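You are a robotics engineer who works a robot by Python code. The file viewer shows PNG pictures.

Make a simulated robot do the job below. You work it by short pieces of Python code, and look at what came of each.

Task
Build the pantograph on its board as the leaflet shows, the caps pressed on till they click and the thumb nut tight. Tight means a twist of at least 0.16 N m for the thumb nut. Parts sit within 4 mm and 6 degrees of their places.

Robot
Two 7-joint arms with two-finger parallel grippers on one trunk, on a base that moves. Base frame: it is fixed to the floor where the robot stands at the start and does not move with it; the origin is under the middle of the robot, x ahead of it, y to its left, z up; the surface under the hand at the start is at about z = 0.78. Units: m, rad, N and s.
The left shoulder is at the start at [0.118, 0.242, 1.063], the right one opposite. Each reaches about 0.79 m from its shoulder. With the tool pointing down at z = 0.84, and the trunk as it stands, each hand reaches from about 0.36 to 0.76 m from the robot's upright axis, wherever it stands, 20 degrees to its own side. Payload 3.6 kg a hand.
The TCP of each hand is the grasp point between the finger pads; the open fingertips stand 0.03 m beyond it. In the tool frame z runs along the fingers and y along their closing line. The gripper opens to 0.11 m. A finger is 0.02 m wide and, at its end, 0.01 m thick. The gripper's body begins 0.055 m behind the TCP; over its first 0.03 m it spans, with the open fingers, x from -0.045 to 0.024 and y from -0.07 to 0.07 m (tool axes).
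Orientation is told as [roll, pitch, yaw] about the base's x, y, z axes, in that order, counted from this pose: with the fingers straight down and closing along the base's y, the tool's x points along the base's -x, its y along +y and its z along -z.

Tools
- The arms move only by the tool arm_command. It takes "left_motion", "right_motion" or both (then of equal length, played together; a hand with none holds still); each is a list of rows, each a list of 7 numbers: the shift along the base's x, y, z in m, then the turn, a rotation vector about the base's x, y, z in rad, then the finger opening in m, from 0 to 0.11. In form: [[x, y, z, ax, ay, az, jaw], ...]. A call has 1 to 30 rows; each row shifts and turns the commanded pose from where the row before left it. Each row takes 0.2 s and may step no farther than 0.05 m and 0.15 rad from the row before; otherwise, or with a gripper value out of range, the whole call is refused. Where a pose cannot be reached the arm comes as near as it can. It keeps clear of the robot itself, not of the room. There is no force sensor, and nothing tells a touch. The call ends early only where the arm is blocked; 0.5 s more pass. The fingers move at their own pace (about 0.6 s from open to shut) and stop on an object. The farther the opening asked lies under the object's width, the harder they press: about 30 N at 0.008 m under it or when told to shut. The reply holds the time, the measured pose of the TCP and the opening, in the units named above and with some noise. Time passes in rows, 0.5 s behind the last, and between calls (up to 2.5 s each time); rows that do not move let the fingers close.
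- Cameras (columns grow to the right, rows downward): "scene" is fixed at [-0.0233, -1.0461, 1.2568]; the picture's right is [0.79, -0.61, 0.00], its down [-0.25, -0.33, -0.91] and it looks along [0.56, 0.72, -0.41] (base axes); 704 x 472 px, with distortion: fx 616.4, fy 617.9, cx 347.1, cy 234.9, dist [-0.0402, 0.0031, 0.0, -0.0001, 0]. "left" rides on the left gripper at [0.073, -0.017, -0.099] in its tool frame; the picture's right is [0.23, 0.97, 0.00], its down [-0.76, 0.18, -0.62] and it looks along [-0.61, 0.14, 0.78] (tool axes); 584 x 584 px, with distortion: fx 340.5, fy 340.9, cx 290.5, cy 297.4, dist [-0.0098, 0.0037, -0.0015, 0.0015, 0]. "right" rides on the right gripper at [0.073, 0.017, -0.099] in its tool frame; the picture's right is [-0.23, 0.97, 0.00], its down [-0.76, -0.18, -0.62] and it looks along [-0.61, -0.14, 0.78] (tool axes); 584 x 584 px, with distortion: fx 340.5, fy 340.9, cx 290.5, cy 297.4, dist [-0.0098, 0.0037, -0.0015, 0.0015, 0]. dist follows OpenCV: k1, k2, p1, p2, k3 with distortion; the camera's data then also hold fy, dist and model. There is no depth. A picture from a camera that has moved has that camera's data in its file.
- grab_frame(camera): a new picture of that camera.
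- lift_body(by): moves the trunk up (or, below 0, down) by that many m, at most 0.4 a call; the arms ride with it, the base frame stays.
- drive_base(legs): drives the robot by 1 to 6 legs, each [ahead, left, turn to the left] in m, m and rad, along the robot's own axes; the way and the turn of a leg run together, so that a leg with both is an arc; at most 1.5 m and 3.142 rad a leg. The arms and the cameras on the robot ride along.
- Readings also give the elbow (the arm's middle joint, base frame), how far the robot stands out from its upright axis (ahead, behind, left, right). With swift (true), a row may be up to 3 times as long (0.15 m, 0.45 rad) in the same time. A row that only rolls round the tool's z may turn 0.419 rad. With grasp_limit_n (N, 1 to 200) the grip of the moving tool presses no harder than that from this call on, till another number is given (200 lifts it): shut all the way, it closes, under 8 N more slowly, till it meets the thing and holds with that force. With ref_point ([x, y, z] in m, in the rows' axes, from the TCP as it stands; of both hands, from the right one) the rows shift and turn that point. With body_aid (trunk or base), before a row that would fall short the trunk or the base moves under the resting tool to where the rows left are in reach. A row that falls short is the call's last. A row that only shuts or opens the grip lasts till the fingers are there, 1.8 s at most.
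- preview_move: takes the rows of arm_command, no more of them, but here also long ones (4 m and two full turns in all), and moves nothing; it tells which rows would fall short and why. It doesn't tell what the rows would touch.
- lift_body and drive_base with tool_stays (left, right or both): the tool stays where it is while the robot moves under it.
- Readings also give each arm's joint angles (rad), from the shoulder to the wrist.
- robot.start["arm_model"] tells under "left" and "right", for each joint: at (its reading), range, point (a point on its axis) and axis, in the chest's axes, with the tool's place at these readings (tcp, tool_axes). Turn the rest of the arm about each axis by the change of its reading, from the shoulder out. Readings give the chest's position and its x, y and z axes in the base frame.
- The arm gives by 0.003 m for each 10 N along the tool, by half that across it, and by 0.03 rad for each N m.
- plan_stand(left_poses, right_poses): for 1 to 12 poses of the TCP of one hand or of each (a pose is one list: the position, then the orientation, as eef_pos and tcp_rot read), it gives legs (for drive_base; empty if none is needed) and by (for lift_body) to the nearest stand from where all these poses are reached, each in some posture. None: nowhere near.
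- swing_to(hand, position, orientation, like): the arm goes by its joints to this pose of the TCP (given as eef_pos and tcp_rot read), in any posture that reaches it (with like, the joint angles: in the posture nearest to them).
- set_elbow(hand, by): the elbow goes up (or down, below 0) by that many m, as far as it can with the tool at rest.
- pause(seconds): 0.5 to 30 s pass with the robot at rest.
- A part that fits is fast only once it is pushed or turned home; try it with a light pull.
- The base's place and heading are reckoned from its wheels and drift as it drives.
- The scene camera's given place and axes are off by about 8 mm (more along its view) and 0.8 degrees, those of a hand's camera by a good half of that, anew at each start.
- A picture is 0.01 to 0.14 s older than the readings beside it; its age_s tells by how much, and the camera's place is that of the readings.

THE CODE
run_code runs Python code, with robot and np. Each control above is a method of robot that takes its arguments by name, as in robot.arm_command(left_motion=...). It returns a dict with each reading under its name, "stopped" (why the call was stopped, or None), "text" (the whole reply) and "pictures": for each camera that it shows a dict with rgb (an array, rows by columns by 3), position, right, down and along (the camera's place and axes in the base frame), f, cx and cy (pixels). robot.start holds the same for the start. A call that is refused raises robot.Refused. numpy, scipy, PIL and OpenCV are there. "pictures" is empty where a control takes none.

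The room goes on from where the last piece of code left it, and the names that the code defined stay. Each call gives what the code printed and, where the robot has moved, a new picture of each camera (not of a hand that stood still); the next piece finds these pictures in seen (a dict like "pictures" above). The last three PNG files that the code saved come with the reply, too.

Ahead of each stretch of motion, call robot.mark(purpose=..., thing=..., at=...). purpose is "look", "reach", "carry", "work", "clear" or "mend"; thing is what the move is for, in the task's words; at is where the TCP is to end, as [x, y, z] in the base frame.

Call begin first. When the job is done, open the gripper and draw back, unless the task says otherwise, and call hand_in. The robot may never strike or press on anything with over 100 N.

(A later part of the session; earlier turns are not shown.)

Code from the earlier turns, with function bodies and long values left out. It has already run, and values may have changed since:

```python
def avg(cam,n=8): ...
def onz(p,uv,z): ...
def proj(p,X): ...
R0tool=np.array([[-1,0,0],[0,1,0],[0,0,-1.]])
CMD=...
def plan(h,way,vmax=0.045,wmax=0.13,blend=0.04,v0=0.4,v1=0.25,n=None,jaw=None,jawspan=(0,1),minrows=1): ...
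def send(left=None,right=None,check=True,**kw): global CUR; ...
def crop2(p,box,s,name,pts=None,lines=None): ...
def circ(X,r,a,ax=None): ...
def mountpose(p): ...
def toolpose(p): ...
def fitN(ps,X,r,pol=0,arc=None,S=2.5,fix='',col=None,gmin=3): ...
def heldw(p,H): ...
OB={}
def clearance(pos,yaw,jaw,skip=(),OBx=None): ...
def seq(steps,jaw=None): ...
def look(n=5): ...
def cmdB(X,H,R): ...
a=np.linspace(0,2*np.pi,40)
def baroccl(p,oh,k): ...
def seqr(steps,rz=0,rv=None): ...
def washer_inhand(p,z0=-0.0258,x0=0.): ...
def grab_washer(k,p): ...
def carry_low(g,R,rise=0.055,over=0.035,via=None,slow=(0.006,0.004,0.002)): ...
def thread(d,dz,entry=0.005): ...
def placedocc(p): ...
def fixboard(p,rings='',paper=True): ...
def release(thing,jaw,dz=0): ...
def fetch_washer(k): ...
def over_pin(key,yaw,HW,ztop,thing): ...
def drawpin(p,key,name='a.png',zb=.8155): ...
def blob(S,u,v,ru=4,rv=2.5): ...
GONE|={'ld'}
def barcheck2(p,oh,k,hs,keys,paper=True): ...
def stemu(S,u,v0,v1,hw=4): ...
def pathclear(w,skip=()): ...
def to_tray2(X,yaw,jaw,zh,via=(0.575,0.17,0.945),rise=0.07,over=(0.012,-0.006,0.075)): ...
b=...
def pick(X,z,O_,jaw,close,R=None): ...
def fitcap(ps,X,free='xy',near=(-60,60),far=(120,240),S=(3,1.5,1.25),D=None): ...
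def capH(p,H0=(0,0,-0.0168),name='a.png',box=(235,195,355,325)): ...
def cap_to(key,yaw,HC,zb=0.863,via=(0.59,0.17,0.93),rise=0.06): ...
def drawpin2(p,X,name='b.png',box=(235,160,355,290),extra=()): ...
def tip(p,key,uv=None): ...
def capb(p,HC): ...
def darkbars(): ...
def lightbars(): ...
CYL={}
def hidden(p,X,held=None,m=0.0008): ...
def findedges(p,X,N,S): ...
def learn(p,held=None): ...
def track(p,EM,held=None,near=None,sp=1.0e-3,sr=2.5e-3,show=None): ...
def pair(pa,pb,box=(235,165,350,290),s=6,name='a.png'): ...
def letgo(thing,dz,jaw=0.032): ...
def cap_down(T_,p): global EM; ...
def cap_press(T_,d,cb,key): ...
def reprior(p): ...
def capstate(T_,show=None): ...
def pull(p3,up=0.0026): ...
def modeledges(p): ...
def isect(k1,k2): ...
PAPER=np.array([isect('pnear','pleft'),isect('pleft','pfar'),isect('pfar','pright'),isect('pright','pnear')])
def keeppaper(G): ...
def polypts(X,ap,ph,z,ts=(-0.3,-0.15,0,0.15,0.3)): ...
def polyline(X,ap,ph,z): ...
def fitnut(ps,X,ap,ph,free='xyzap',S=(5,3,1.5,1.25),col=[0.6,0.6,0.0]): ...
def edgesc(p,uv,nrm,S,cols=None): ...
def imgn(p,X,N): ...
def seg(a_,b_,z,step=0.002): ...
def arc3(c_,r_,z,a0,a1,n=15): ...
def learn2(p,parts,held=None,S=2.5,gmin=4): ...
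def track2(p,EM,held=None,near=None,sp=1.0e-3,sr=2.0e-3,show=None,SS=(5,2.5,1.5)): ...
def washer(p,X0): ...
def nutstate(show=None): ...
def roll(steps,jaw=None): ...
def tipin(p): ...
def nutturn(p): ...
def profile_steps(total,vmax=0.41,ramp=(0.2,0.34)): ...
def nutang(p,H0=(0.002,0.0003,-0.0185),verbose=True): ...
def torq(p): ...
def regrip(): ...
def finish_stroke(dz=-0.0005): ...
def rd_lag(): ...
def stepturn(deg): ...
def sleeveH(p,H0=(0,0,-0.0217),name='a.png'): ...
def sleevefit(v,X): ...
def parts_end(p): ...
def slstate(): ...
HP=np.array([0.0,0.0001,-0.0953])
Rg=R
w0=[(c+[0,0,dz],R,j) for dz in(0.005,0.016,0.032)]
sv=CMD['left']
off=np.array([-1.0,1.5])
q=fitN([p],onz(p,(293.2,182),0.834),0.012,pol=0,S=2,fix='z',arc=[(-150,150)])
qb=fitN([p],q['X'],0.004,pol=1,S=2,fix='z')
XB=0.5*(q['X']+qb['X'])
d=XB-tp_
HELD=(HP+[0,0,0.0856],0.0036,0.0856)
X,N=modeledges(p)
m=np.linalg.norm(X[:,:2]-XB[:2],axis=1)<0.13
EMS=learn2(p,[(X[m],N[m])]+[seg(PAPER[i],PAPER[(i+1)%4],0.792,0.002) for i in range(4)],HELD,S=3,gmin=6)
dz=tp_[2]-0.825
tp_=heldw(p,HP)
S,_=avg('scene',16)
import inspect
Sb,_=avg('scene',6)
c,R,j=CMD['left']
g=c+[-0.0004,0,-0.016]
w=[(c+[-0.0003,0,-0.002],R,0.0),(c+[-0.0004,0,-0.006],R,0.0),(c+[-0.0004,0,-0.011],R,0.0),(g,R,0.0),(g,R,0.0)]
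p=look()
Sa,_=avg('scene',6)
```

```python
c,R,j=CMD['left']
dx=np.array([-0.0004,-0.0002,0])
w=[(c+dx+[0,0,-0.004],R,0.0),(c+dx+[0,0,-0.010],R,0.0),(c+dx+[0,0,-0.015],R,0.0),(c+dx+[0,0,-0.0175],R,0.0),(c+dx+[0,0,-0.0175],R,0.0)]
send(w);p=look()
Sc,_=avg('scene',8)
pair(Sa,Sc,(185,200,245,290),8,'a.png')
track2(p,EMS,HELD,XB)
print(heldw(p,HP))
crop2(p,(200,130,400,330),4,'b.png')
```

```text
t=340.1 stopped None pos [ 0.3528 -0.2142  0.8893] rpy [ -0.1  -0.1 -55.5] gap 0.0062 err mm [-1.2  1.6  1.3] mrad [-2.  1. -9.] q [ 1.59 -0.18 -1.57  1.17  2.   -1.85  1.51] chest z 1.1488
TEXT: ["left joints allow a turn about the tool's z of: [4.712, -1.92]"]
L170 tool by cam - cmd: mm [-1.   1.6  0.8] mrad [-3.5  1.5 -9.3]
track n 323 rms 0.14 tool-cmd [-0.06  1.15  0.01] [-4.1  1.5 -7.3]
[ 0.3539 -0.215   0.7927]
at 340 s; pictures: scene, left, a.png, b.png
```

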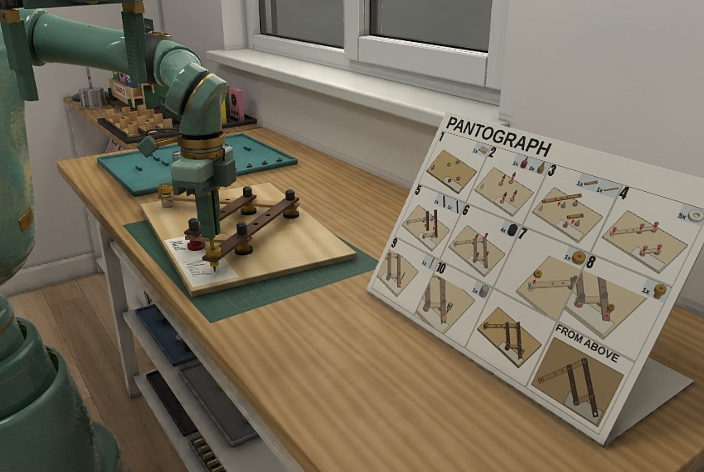

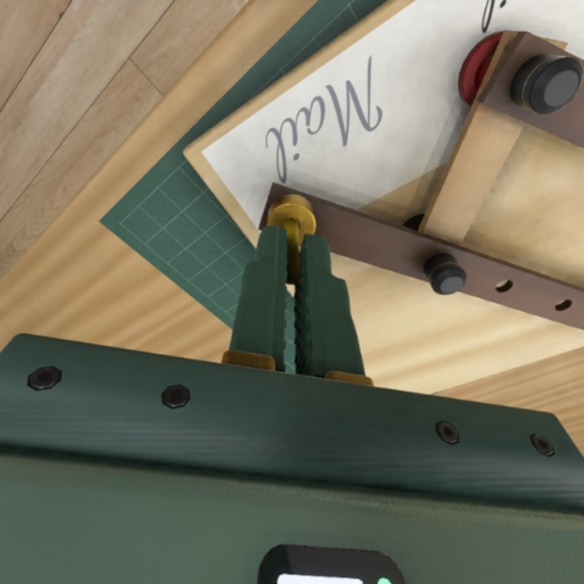

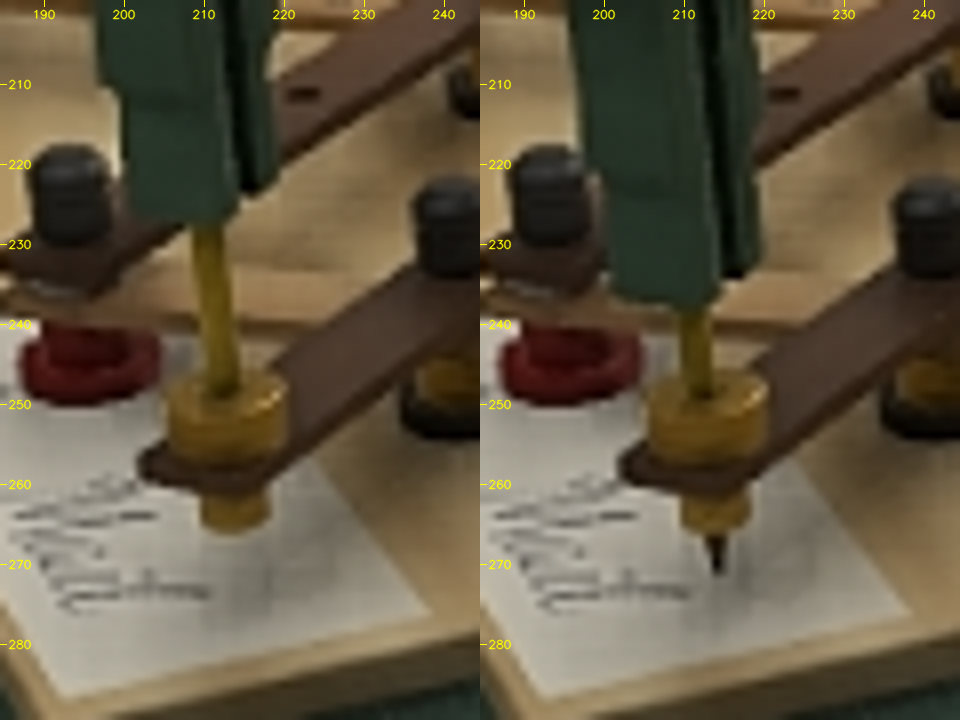

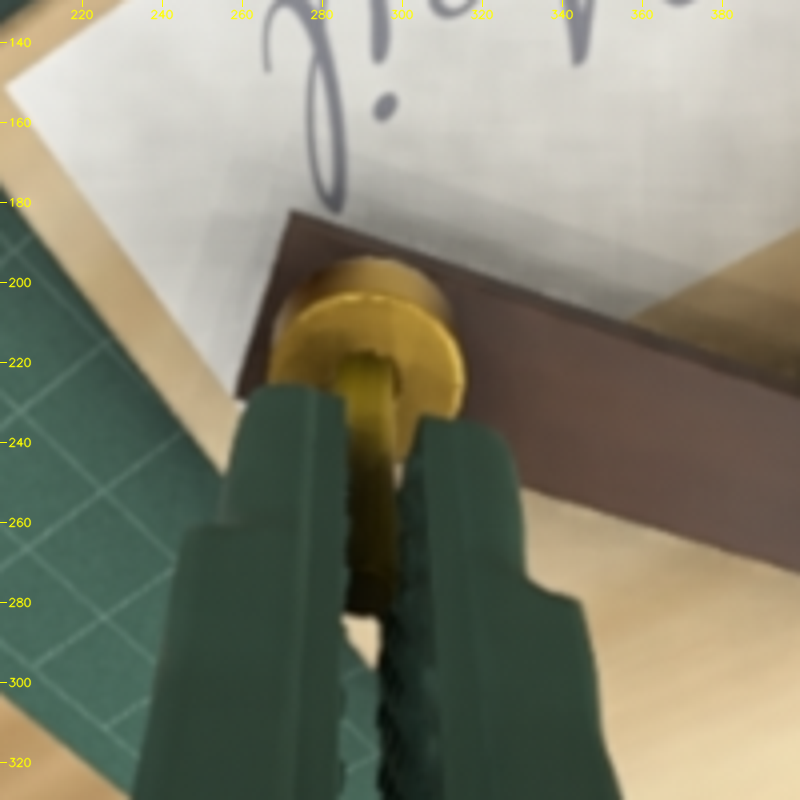

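```python
pHeld=p;SHeld=Sc
p=letgo('pencil',0.0005,0.034)
track2(p,EMS,None,XB)
pRel=p
Sd,_=avg('scene',8)
pair(Sc,Sd,(185,200,245,290),8,'a.png')
pair(pHeld,pRel,(240,180,350,310),5,'b.png')
```

```text
t=341.0 stopped None pos [ 0.3531 -0.2146  0.8888] rpy [ -0.2  -0.1 -55.5] gap 0.0343 err mm [-0.9  1.2  1.3] mrad [-3.  3. -9.] q [ 1.59 -0.18 -1.57  1.16  2.   -1.85  1.5 ] chest z 1.1488
TEXT: ["left joints allow a turn about the tool's z of: [4.712, -1.92]"]
L171 tool by cam - cmd: mm [-0.8  1.2  0.9] mrad [-3.2  2.3 -9. ]
track n 328 rms 0.15 tool-cmd [ 0.16  0.77 -0.31] [-4.4  1.8 -7.6]
at 341 s; pictures: scene, left, a.png, b.png
```

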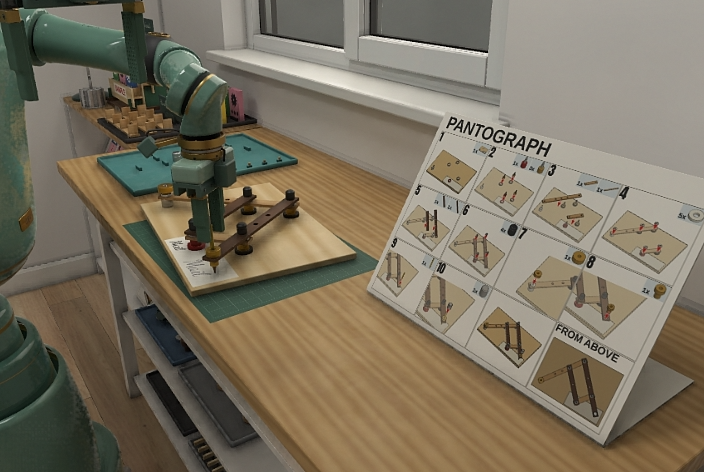

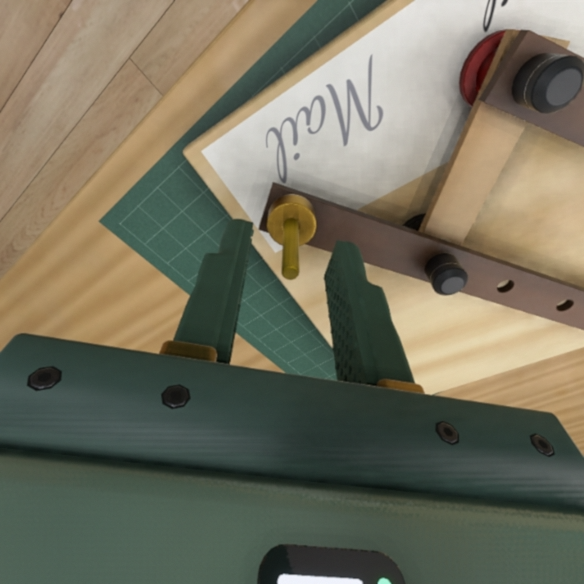

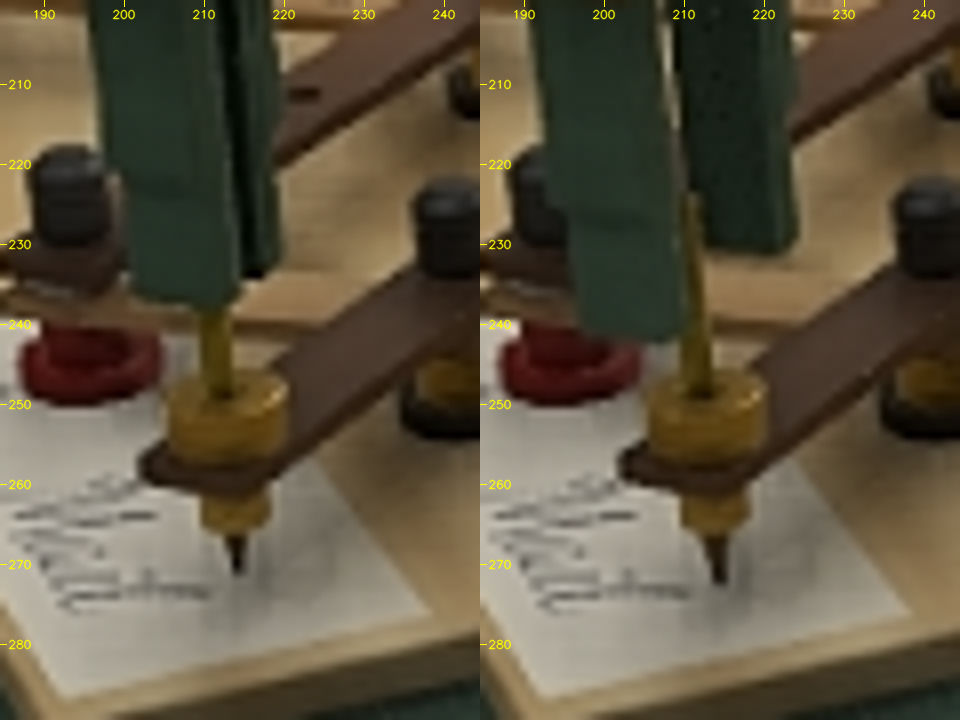

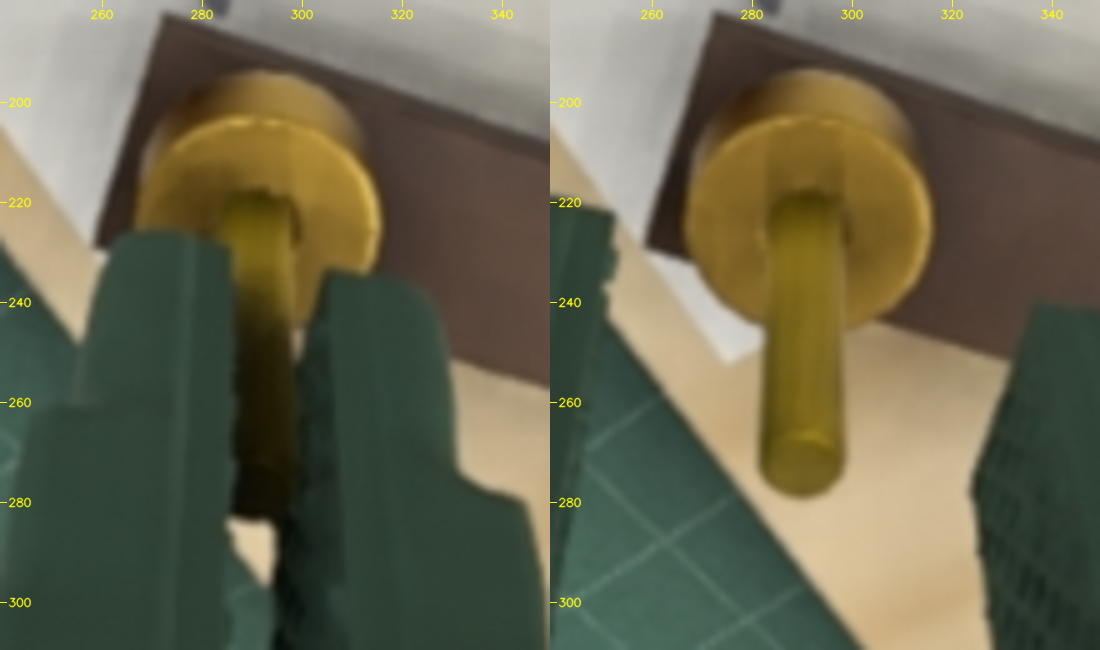

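```python
X0=onz(pRel,np.array([[290,272.5]]),0.875);print(X0)
for z in (0.872,0.874,0.876,0.878):
    X0=onz(pRel,np.array([[290,272.5]]),z)
    f=fitN([pRel],X0,0.0035,0,arc=(90,270),S=2,fix='z');print(z,np.round(f['X']*1e3,2),round(f['r']*1e3,2),f['rms'],f['n'])
# sleeve
f=fitN([pRel],XB,0.0125,0,arc=(-120,120),S=3,fix='z');print(np.round(f['X']*1e3,2),round(f['r']*1e3,2),f['rms'],f['n'])
print(XB)
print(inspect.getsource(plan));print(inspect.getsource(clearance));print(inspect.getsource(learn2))
print({k:OB[k] for k in ['weight','rest0','rest1','rest2','rest3','rest4','rest5','pencil','capB']},GONE)
```

```text
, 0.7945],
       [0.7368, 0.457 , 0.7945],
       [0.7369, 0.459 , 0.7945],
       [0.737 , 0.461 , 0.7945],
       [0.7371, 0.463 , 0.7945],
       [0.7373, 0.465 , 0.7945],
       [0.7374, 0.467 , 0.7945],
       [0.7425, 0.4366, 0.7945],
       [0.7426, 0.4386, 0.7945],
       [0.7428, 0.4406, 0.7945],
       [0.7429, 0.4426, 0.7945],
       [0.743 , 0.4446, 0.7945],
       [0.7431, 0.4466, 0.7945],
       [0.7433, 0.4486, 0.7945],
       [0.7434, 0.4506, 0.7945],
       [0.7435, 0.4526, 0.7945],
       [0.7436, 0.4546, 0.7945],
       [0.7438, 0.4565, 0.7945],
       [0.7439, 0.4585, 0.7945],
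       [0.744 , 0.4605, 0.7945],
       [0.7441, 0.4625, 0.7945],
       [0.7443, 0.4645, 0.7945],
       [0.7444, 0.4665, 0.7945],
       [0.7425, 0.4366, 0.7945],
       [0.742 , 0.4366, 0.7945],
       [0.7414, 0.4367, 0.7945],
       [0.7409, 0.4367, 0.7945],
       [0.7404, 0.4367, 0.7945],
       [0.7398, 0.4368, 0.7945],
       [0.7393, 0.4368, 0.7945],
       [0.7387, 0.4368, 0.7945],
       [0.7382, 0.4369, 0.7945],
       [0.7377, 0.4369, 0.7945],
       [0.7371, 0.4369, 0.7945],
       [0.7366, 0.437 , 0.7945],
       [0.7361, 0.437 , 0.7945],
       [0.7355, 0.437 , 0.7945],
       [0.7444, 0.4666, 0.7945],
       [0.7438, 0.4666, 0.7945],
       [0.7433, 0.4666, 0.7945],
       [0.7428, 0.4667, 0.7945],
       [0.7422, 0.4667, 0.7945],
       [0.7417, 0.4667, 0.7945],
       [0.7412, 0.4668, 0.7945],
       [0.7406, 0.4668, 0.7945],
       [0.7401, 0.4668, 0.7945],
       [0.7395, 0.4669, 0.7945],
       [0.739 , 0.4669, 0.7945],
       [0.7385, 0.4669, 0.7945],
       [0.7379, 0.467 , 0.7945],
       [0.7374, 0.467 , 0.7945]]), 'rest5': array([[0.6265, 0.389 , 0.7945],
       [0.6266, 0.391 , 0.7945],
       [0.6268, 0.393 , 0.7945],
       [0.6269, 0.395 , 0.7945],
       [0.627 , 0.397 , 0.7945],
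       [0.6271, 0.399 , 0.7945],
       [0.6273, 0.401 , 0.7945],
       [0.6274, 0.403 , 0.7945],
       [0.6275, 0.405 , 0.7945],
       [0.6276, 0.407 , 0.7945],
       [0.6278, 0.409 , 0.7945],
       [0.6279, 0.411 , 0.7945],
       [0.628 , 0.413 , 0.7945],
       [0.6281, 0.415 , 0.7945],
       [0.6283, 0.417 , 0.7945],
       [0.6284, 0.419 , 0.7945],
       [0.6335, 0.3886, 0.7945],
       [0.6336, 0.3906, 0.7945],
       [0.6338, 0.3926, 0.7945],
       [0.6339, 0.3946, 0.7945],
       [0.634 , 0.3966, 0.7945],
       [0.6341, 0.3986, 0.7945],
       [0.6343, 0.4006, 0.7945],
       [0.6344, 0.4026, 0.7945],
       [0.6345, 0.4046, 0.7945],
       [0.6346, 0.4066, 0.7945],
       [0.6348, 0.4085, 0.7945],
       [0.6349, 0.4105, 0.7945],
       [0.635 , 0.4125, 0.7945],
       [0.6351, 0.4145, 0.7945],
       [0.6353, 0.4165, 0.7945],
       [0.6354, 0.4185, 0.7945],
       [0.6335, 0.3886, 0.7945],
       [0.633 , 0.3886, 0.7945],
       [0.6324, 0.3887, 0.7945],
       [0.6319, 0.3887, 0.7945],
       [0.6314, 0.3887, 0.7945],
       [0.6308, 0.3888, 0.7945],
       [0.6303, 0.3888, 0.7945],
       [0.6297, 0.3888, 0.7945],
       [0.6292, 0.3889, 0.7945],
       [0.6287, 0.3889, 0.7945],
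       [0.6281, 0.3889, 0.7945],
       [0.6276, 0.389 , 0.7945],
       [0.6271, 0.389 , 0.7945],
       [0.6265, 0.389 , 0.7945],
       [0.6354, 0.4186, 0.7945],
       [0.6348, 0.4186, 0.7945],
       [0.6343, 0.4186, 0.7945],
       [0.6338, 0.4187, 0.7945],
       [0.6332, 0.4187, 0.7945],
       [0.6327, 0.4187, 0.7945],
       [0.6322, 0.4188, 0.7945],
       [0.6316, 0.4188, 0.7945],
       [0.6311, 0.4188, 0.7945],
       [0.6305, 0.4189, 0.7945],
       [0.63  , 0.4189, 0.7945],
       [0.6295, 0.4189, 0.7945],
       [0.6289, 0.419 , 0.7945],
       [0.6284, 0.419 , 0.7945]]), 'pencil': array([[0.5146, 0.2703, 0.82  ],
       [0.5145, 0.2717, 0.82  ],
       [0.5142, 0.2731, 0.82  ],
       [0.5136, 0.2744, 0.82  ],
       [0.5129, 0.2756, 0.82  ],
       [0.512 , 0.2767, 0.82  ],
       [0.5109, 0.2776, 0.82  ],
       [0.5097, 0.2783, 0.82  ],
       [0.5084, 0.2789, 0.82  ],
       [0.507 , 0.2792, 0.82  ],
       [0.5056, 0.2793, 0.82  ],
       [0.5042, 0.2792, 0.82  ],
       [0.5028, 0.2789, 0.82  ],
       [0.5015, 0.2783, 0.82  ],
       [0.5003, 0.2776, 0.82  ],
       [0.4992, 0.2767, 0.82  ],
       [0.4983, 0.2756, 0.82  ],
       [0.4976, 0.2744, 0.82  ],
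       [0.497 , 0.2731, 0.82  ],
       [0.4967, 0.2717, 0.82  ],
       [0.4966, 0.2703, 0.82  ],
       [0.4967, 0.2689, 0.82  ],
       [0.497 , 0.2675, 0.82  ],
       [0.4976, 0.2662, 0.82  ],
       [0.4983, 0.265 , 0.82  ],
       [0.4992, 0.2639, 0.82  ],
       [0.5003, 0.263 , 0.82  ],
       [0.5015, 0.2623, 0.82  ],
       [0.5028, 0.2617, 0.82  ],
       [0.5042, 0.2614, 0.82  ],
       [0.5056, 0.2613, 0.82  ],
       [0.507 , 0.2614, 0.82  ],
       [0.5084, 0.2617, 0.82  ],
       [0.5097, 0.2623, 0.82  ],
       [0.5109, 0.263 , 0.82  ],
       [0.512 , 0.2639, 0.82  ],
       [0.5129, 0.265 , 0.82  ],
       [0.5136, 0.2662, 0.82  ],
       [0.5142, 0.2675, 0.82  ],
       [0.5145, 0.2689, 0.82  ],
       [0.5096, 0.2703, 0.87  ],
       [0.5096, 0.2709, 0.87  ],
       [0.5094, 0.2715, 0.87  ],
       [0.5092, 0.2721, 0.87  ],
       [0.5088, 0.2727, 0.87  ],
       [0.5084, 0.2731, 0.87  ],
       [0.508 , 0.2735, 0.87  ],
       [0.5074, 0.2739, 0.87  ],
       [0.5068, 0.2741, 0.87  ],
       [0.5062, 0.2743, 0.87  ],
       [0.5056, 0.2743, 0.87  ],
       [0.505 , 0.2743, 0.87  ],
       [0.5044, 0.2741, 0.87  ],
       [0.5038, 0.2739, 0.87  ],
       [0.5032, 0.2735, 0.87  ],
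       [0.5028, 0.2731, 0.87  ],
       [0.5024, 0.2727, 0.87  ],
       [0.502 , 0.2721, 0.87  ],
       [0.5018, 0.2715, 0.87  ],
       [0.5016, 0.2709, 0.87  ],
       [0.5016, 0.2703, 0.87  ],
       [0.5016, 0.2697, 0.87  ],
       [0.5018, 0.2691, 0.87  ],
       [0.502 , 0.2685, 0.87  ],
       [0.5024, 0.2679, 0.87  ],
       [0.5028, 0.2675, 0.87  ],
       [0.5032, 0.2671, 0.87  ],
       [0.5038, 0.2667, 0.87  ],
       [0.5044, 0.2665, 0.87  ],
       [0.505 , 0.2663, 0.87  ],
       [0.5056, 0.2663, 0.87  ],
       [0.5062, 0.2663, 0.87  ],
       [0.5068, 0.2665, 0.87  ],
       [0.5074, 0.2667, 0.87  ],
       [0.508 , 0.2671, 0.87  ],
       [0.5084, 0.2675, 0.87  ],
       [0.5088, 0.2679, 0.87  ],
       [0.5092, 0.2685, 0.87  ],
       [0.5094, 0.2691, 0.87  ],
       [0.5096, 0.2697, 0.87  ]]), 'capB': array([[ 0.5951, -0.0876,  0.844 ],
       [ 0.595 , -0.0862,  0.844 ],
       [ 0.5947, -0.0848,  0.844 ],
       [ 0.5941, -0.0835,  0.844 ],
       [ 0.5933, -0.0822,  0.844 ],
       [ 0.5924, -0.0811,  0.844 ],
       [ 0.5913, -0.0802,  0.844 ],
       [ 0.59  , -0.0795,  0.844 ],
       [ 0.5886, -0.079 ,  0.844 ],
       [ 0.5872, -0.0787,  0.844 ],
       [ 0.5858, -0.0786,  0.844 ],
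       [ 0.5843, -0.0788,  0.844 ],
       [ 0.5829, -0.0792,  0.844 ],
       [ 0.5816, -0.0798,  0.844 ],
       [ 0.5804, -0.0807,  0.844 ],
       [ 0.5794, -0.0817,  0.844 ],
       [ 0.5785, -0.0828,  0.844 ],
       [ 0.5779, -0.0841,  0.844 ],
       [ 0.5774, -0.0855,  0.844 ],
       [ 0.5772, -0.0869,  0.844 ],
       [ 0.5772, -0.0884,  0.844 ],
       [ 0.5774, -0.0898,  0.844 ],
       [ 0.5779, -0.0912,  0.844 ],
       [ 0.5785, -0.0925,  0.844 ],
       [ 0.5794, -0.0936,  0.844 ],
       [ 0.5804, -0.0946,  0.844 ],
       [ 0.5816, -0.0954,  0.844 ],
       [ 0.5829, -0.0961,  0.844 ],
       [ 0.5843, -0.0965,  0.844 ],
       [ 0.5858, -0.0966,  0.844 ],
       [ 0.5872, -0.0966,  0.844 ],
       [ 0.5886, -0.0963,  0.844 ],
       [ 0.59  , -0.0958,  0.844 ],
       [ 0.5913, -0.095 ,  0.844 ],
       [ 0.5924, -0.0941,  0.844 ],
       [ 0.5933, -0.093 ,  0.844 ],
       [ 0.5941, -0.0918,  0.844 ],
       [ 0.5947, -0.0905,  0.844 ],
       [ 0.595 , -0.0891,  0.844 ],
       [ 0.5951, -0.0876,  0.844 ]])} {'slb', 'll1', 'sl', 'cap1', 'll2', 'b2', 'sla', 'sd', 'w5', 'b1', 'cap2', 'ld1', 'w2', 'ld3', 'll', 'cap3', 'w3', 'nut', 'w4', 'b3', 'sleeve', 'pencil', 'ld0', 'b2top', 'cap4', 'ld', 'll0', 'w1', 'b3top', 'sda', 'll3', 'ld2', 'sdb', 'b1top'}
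at 341 s; pictures: none, as the robot has not moved
```

```python
for z in (0.872,0.874,0.876,0.878):
    X0=onz(pRel,np.array([[290,272.5]]),z)
    f=fitN([pRel],X0,0.0035,0,arc=(90,270),S=2,fix='z');print(z,np.round(f['X']*1e3,2),round(f['r']*1e3,2),f['rms'],f['n'])
f=fitN([pRel],XB,0.0125,0,arc=(-120,120),S=3,fix='z');print(np.round(f['X']*1e3,2),round(f['r']*1e3,2),f['rms'],f['n'])
print(XB)
print(HELD)
print({k:np.round(OB[k].mean(0),4) for k in ['weight','rest0','rest1','rest2','rest3','rest4','rest5','pencil','capB']})
```

```text
0.872 [ 355.06 -216.01  872.  ] 3.46 0.09443846207118045 46
0.874 [ 354.05 -215.07  874.  ] 3.4 0.09443601432886974 46
0.876 [ 353.03 -214.13  876.  ] 3.34 0.09443167295774173 46
0.878 [ 352.01 -213.19  878.  ] 3.28 0.09443811983127494 46
[ 354.39 -214.88  834.  ] 12.04 0.19879394174937 57
[ 0.3538 -0.2148  0.834 ]
(array([ 0.    ,  0.0001, -0.0097]), 0.0036, 0.0856)
{'weight': array([0.5765, 0.4232, 0.808 ]), 'rest0': array([0.5379, 0.4098, 0.7945]), 'rest1': array([0.5369, 0.4648, 0.7945]), 'rest2': array([0.541 , 0.5195, 0.795 ]), 'rest3': array([0.7439, 0.5068, 0.7945]), 'rest4': array([0.7399, 0.4518, 0.7945]), 'rest5': array([0.6309, 0.4038, 0.7945]), 'pencil': array([0.5056, 0.2703, 0.845 ]), 'capB': array([ 0.5864, -0.0876,  0.844 ])}
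at 341 s; pictures: none, as the robot has not moved
```

```python
aa=np.linspace(0,2*np.pi,24,endpoint=False)
OB['penciltop']=np.concatenate([circ([0.3535,-0.2145,z],0.004,aa) for z in (0.877,0.86,0.845)])
CYL['pencil']=(0.3535,-0.2145,0.004,0.83,0.877)
c,R,j=CMD['left']
XW=np.array([0.578,0.4235,0.808])
hov=np.r_[XW[:2],0.862]-np.array([-0.001,0.0014,0.001])
w=plan('left',[(c+[0,0,0.06],R),(np.r_[hov[:2]+[-0.02,-0.06],0.93],R),(hov,R)],vmax=0.045,blend=0.03,v0=0.3,jaw=0.046,jawspan=(0.2,0.8))
print(len(w),pathclear(w,skip=()))
for q in w[:6]: print(np.round(q[0],4))
```

```text
19 (np.float64(13.0), 'penciltop', 0)
[ 0.354  -0.2158  0.9097]
[ 0.3586 -0.2029  0.9439]
[ 0.3729 -0.1626  0.9458]
[ 0.3873 -0.122   0.9446]
[ 0.4017 -0.0814  0.9434]
[ 0.4161 -0.0408  0.9422]
at 341 s; pictures: none, as the robot has not moved
```

```python
w=plan('left',[(c+[0,0,0.07],R),(np.r_[hov[:2]+[-0.02,-0.06],0.92],R),(hov,R)],vmax=0.045,blend=0.025,v0=0.25,jaw=0.046,jawspan=(0.2,0.8))
print(len(w),pathclear(w,skip=()))
robot.mark(purpose='reach',thing='weight',at=list(np.r_[XW[:2],0.822]))
w+=[w[-1]]
send(w);p=look();pW1=p
mountpose(p)
S2,_=avg('scene',12)
crop2(S2,(185,200,245,290),10,'a.png')
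u=proj(p,XW[None])[0];print(u)
b=(int(u[0])-70,int(u[1])-70,int(u[0])+70,int(u[1])+70)
crop2(p,b,6,'b.png',lines=[proj(p,circ(XW,0.009,np.linspace(0,6.3,50)))])
```

```text
19 (np.float64(13.0), 'penciltop', 0)
t=346.0 stopped None pos [0.5769 0.4226 0.863 ] rpy [  0.   -0.1 -55.5] gap 0.0464 err mm [-2.1  0.5  2. ] mrad [-1. -1. -9.] q [ 1.38  1.71 -1.54  1.85  1.94 -1.45  0.12] chest z 1.1494
TEXT: ["left joints allow a turn about the tool's z of: [3.142, -2.793]"]
L172 tool by cam - cmd: mm [-0.9  0.8  0.1] mrad [-2.1 -1.3 -9.3]
291.0728836583369
Traceback (most recent call last):
  File "code194", line 10, in <module>
    b=(int(u[0])-70,int(u[1])-70,int(u[0])+70,int(u[1])+70)
           ~^^^
IndexError: invalid index to scalar variable.
at 346 s; pictures: scene, left, a.png
```

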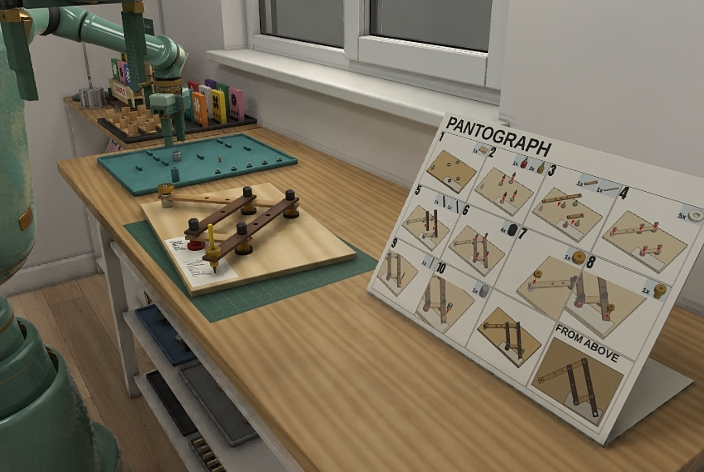

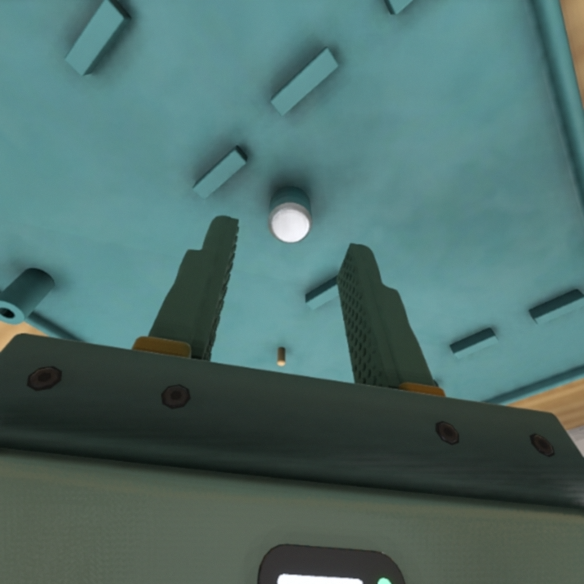

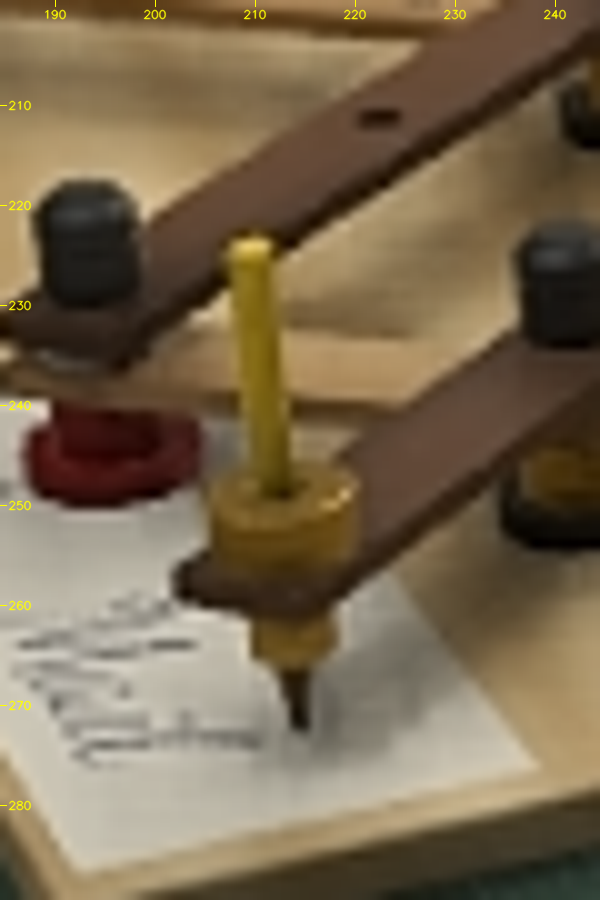

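```python
u=proj(p,XW);print(u)
b=(int(u[0])-50,int(u[1])-50,int(u[0])+50,int(u[1])+40)
crop2(p,b,9,'b.png',lines=[proj(p,circ(XW,0.009,np.linspace(0,6.3,50)))])
print(onz(p,np.array([[282,348]]),0.7856))
print({k:np.round(OB[k].mean(0),4) for k in ['nut','sleeve']})
crop2(p,(240,310,330,390),8,'c.png')
crop2(S2,(90,120,310,210),5,'a.png')
```

```text
[291.0729 224.687 ]
[0.6565 0.3432 0.7856]
{'nut': array([0.5612, 0.5135, 0.7976]), 'sleeve': array([0.6554, 0.342 , 0.8135])}
at 346 s; pictures: b.png, c.png, a.png
```

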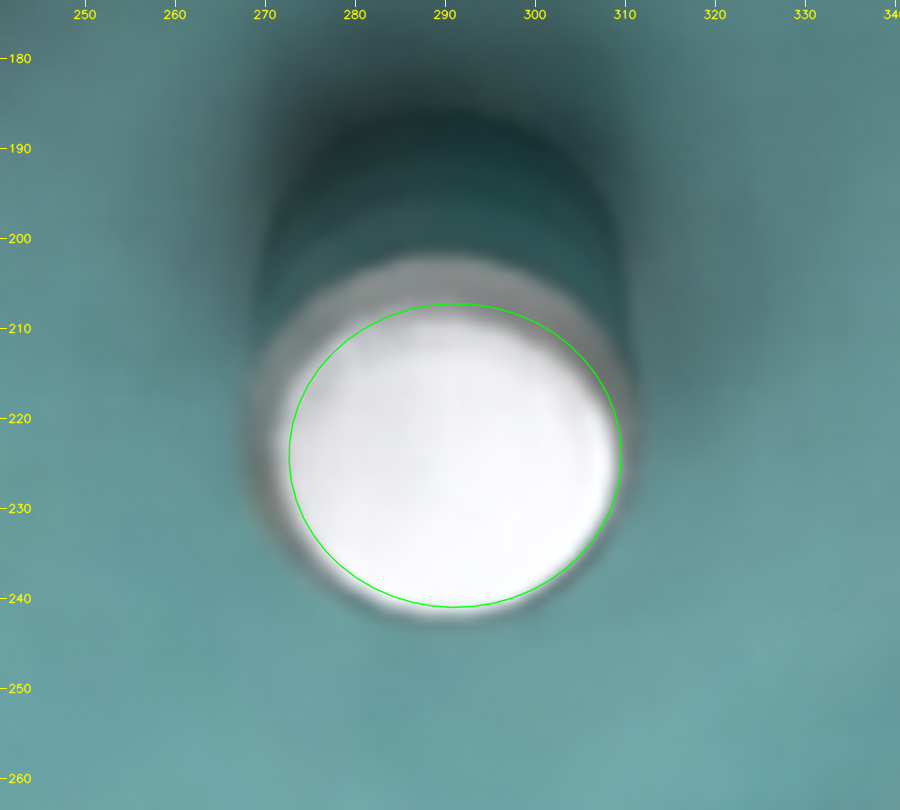

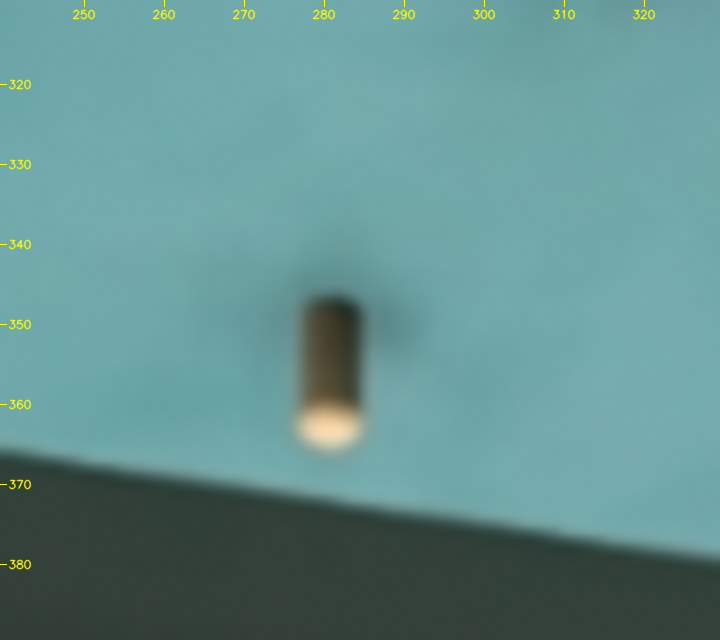

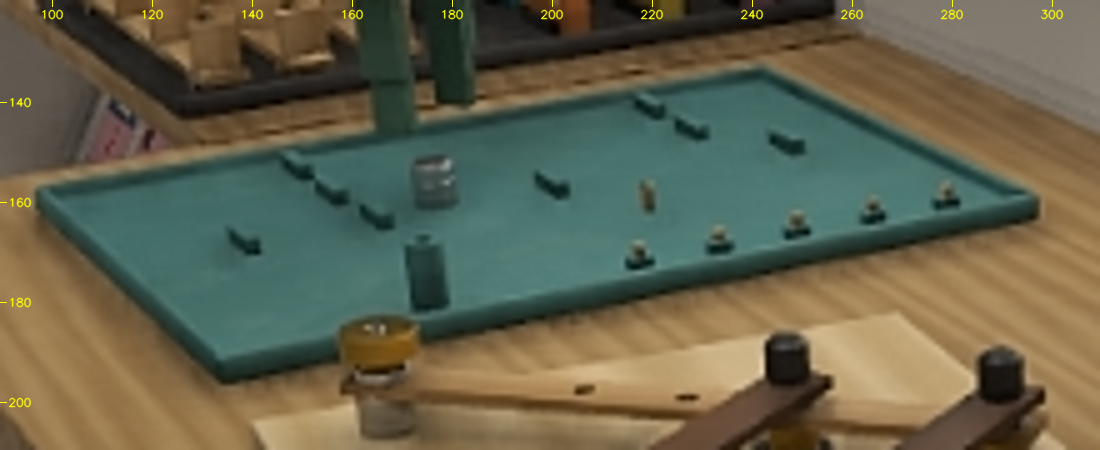

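```python
reprior(p);t,Rt=toolpose(p);print(np.round((t-p['cmd'][0])*1e3,2))
for z in (0.806,0.808,0.810):
    X0=onz(p,np.array([[290,225.3]]),z)
    f=fitN([p],X0,0.0092,-1,S=2.5,fix='z',gmin=6);print('top',z,np.round(f['X']*1e3,2),round(f['r']*1e3,2),round(f['rms'],2),f['n'])
    f2=fitN([p],X0-[0,0,0.002],0.011,-1,arc=(-60,60),S=2.,fix='z',gmin=3);print('  sh',np.round(f2['X']*1e3,2),round(f2['r']*1e3,2),round(f2['rms'],2),f2['n'])
    f3=fitN([p],np.r_[X0[:2],0.7856],0.011,1,arc=(-70,70),S=3.,fix='zr',gmin=0.5);print('  base',np.round(f3['X']*1e3,2),round(f3['r']*1e3,2),round(f3['rms'],2),f3['n'])
# pencil in the scene
im=S2['f32'];ye=(im[...,0]+im[...,1])/2-im[...,2]
lum=im.mean(2)
np.set_printoptions(linewidth=200)
print(np.round(ye[220:250:1,204:218]).astype(int))
for z in (0.792,0.834,0.876): print(z,proj(S2,np.array([0.3544,-0.2149,z])))
```

```text
[-0.97  1.08  0.04]
top 0.806 [578.95 422.44 806.  ] 8.91 0.21 50
  sh [578.4  422.43 804.  ] 11.1 0.07 31
  base [577.4  423.24 785.6 ] 11.0 0.16 36
top 0.808 [578.19 423.14 808.  ] 8.79 0.21 50
  sh [577.66 423.11 806.  ] 10.96 0.07 31
  base [577.4  423.24 785.6 ] 11.0 0.16 36
top 0.81 [577.44 423.83 810.  ] 8.68 0.21 50
  sh [576.92 423.79 808.  ] 10.81 0.07 31
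  base [577.4  423.24 785.6 ] 11.0 0.16 36
[[ 36  33  32  31  31  30  30  29  28  27  25  24  23  23]
 [ 33  32  31  30  30  30  30  29  26  25  23  23  24  27]
 [ 31  30  30  31  33  37  38  35  29  24  22  24  29  35]
 [ 29  29  30  37  49  62  66  57  40  29  27  32  39  45]
 [ 28  27  32  47  73  96 101  84  58  30  36  43  49  52]
 [ 25  25  32  53  85 110 114  96  69  51  49  52  55  55]
 [ 22  22  29  51  82 104 107  94  74  60  56  57  57  56]
 [ 19  20  27  48  77  97 100  90  75  64  59  58  57  55]
 [ 18  20  24  45  77  95  97  89  76  64  58  56  55  54]
 [ 20  24  35  55  80  96  97  89  75  62  55  53  52  51]
 [ 27  34  45  61  81  95  97  89  75  60  51  49  48  47]
 [ 35  43  51  63  80  94  97  90  76  60  50  47  46  46]
 [ 40  47  53  62  77  93  98  92  78  62  52  49  48  48]
 [ 42  47  52  60  76  92  99  93  82  67  57  54  53  53]
 [ 43  47  52  59  74  92  99  94  84  71  62  59  58  58]
 [ 45  49  52  59  73  91  99  94  85  73  65  61  61  60]
 [ 47  50  53  59  72  91  98  94  85  74  66  63  62  62]
 [ 48  50  52  57  71  89  97  94  85  75  67  64  63  63]
 [ 45  47  48  52  66  85  95  93  85  74  65  61  60  61]
 [ 41  42  42  45  58  78  91  91  84  72  59  53  52  53]
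 [ 36  36  36  39  51  71  86  89  83  70  53  43  42  43]
 [ 30  30  29  31  41  61  80  86  82  68  51  40  38  38]
 [ 25  23  22  23  32  52  73  83  81  69  52  42  40  40]
 [ 23  20  18  18  25  44  67  79  78  68  54  45  42  42]
 [ 22  19  17  16  23  40  63  76  75  67  55  47  44  43]
 [ 23  19  17  18  25  41  61  73  72  65  56  50  48  46]
 [ 22  20  22  26  34  47  62  70  69  63  58  56  55  52]
 [ 22  25  32  40  48  56  64  67  64  60  59  60  61  60]
 [ 23  32  44  53  58  62  64  62  59  56  56  59  63  66]
 [ 24  38  53  61  63  63  62  59  52  38  56  61  66  71]]
0.792 [216.3592 270.5762]
0.834 [214.0518 247.1988]
0.876 [211.6779 222.9829]
at 346 s; pictures: none, as the robot has not moved
```

```python
XW=np.array([0.5776,0.4232,0.808])
p=pick(XW,0.822,np.array([-0.0010,0.0011,0.0004]),0.036,0.0)
reprior(p);pW2=p
crop2(p,(220,170,370,310),6,'b.png')
```

```text
t=348.5 stopped None pos [0.5769 0.4224 0.8231] rpy [ -0.1   0.  -55.4] gap 0.0211 err mm [-1.7  0.3  1.5] mrad [-1.  2. -7.] q [ 1.32  1.66 -1.61  1.8   1.87 -1.3   0.08] chest z 1.1494
TEXT: ["left joints allow a turn about the tool's z of: [2.967, -2.793]"]
L173 tool by cam - cmd: mm [-1.1  1.   2. ] mrad [-2.8  1.9 -6.8]
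at 349 s; pictures: scene, left, b.png
```

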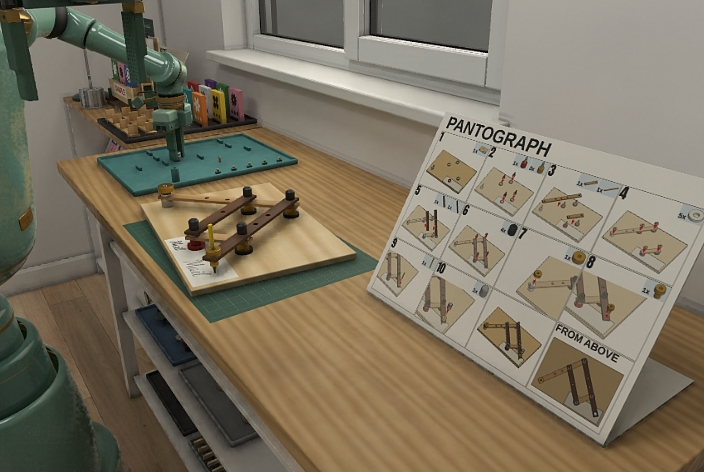

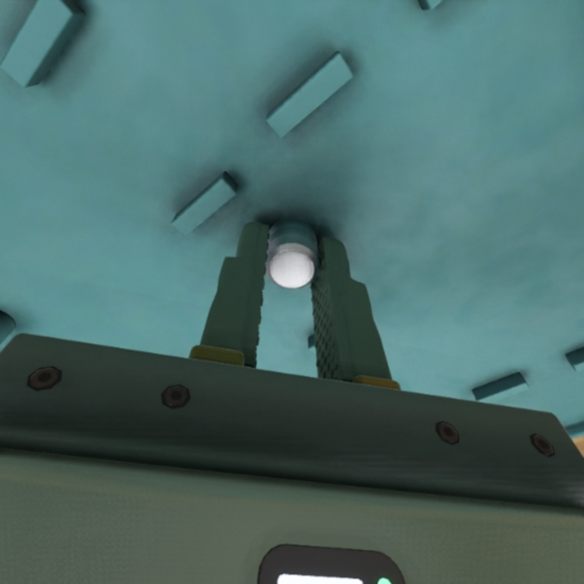

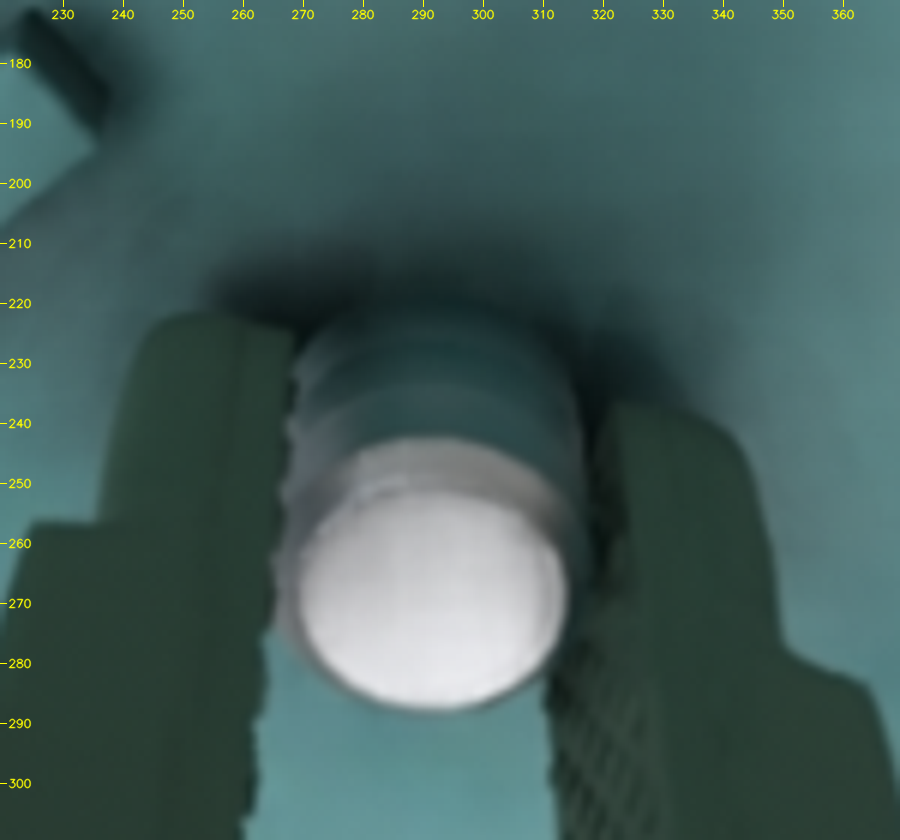

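```python
t,Rt=toolpose(p);print(np.round((t-p['cmd'][0])*1e3,2),t)
f=fitN([pW1,pW2],XW,0.0089,-1,S=2.5,gmin=6);print('stereo top',np.round(f['X']*1e3,2),round(f['r']*1e3,2),round(f['rms'],2),f['n'])
f=fitN([pW1,pW2],XW-[0,0,0.002],0.011,-1,arc=(-50,50),S=2.5,gmin=3,fix='r');print('stereo sh',np.round(f['X']*1e3,2),round(f['r']*1e3,2),round(f['rms'],2),f['n'])
for z in (0.807,0.808,0.809,0.810):
    X0=onz(p,np.array([[291.7,269.3]]),z)
    f=fitN([p],X0,0.0089,-1,S=2.5,fix='z',gmin=6);H=R0tool@Rt.T@(f['X']-t);print('top',z,np.round(f['X']*1e3,2),round(f['r']*1e3,2),round(f['rms'],2),f['n'],np.round(H*1e3,2))
    f2=fitN([p],X0-[0,0,0.002],0.011,-1,arc=(-50,50),S=2.,fix='zr',gmin=3);print('  sh',np.round(f2['X']*1e3,2),round(f2['r']*1e3,2),round(f2['rms'],2),f2['n'])
f3=fitN([p],np.r_[XW[:2],0.7856],0.011,1,arc=(-50,50),S=3.,fix='zr',gmin=0.3);print('  base',np.round(f3['X']*1e3,2),round(f3['r']*1e3,2),round(f3['rms'],2),f3['n'])
```

```text
[-1.06  1.22  2.04] [0.5775 0.4233 0.8236]
stereo top [578.34 423.35 808.17] 8.71 0.27 99
stereo sh [578.31 422.72 804.35] 11.0 0.2 46
top 0.807 [578.96 422.97 807.  ] 8.88 0.25 56 [  1.08   1.03 -16.64]
  sh [578.27 423.14 805.  ] 11.0 0.09 21
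top 0.808 [578.46 423.43 808.  ] 8.81 0.25 56 [  0.41   0.87 -15.64]
  sh [577.83 423.5  806.  ] 11.0 0.11 21
top 0.809 [577.95 423.88 809.  ] 8.73 0.25 56 [ -0.25   0.71 -14.64]
  sh [577.39 423.86 807.  ] 11.0 0.13 21
top 0.81 [577.45 424.34 810.  ] 8.65 0.25 56 [ -0.91   0.55 -13.64]
  sh [576.96 424.23 808.  ] 11.0 0.15 21
  base [577.67 424.04 785.6 ] 11.0 0.38 14
at 349 s; pictures: none, as the robot has not moved
```

```python
HW=np.array([0.0001,0.0003,-0.0378])
XPEN=np.array([0.3536,-0.2145,0.875])
c,R,j=CMD['left']
g=np.r_[XPEN[:2],0.9475]-np.array([-0.0003,0.0010,0])-np.r_[(R@R0tool.T@HW)[:2],0]
print(g)
w=plan('left',[(c+[0,0,0.07],R),(np.array([0.45,0.06,0.955]),R),(g,R)],vmax=0.042,blend=0.04,v0=0.25,v1=0.15,jaw=None)
print(len(w),pathclear(w,skip=('weight',)))
GONE.add('weight')
robot.mark(purpose='carry',thing='weight',at=[g[0],g[1],0.90])
w+=[w[-1]]*2
send(w);p=look(8);pW3=p
S3,_=avg('scene',12)
HELDW=(HW+[0,0,0.0225],0.0112,0.0225)
track2(p,EMS,HELDW,XB)
crop2(p,(230,150,360,300),6,'b.png',lines=[proj(p,circ(XPEN,0.0035,np.linspace(0,6.3,50)))])
crop2(S3,(180,175,245,280),9,'a.png')
```

```text
[ 0.3536 -0.2156  0.9475]
20 (np.float64(21.1), 'rest0', 0)
t=354.0 stopped None pos [ 0.3526 -0.2142  0.9487] rpy [ -0.1   0.  -55.4] gap 0.0211 err mm [-1.   1.4  1.2] mrad [-1.  2. -7.] q [ 1.71 -0.18 -1.54  1.19  2.15 -1.94  1.56] chest z 1.1505
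TEXT: ["left joints allow a turn about the tool's z of: [4.887, -1.92]"]
L174 tool by cam - cmd: mm [-1.6  1.   0.2] mrad [-0.   2.2 -7.9]
track n 400 rms 0.13 tool-cmd [ 0.04  0.21 -1.11] [-1.7  0.5 -7.1]
at 354 s; pictures: scene, left, b.png, a.png
```

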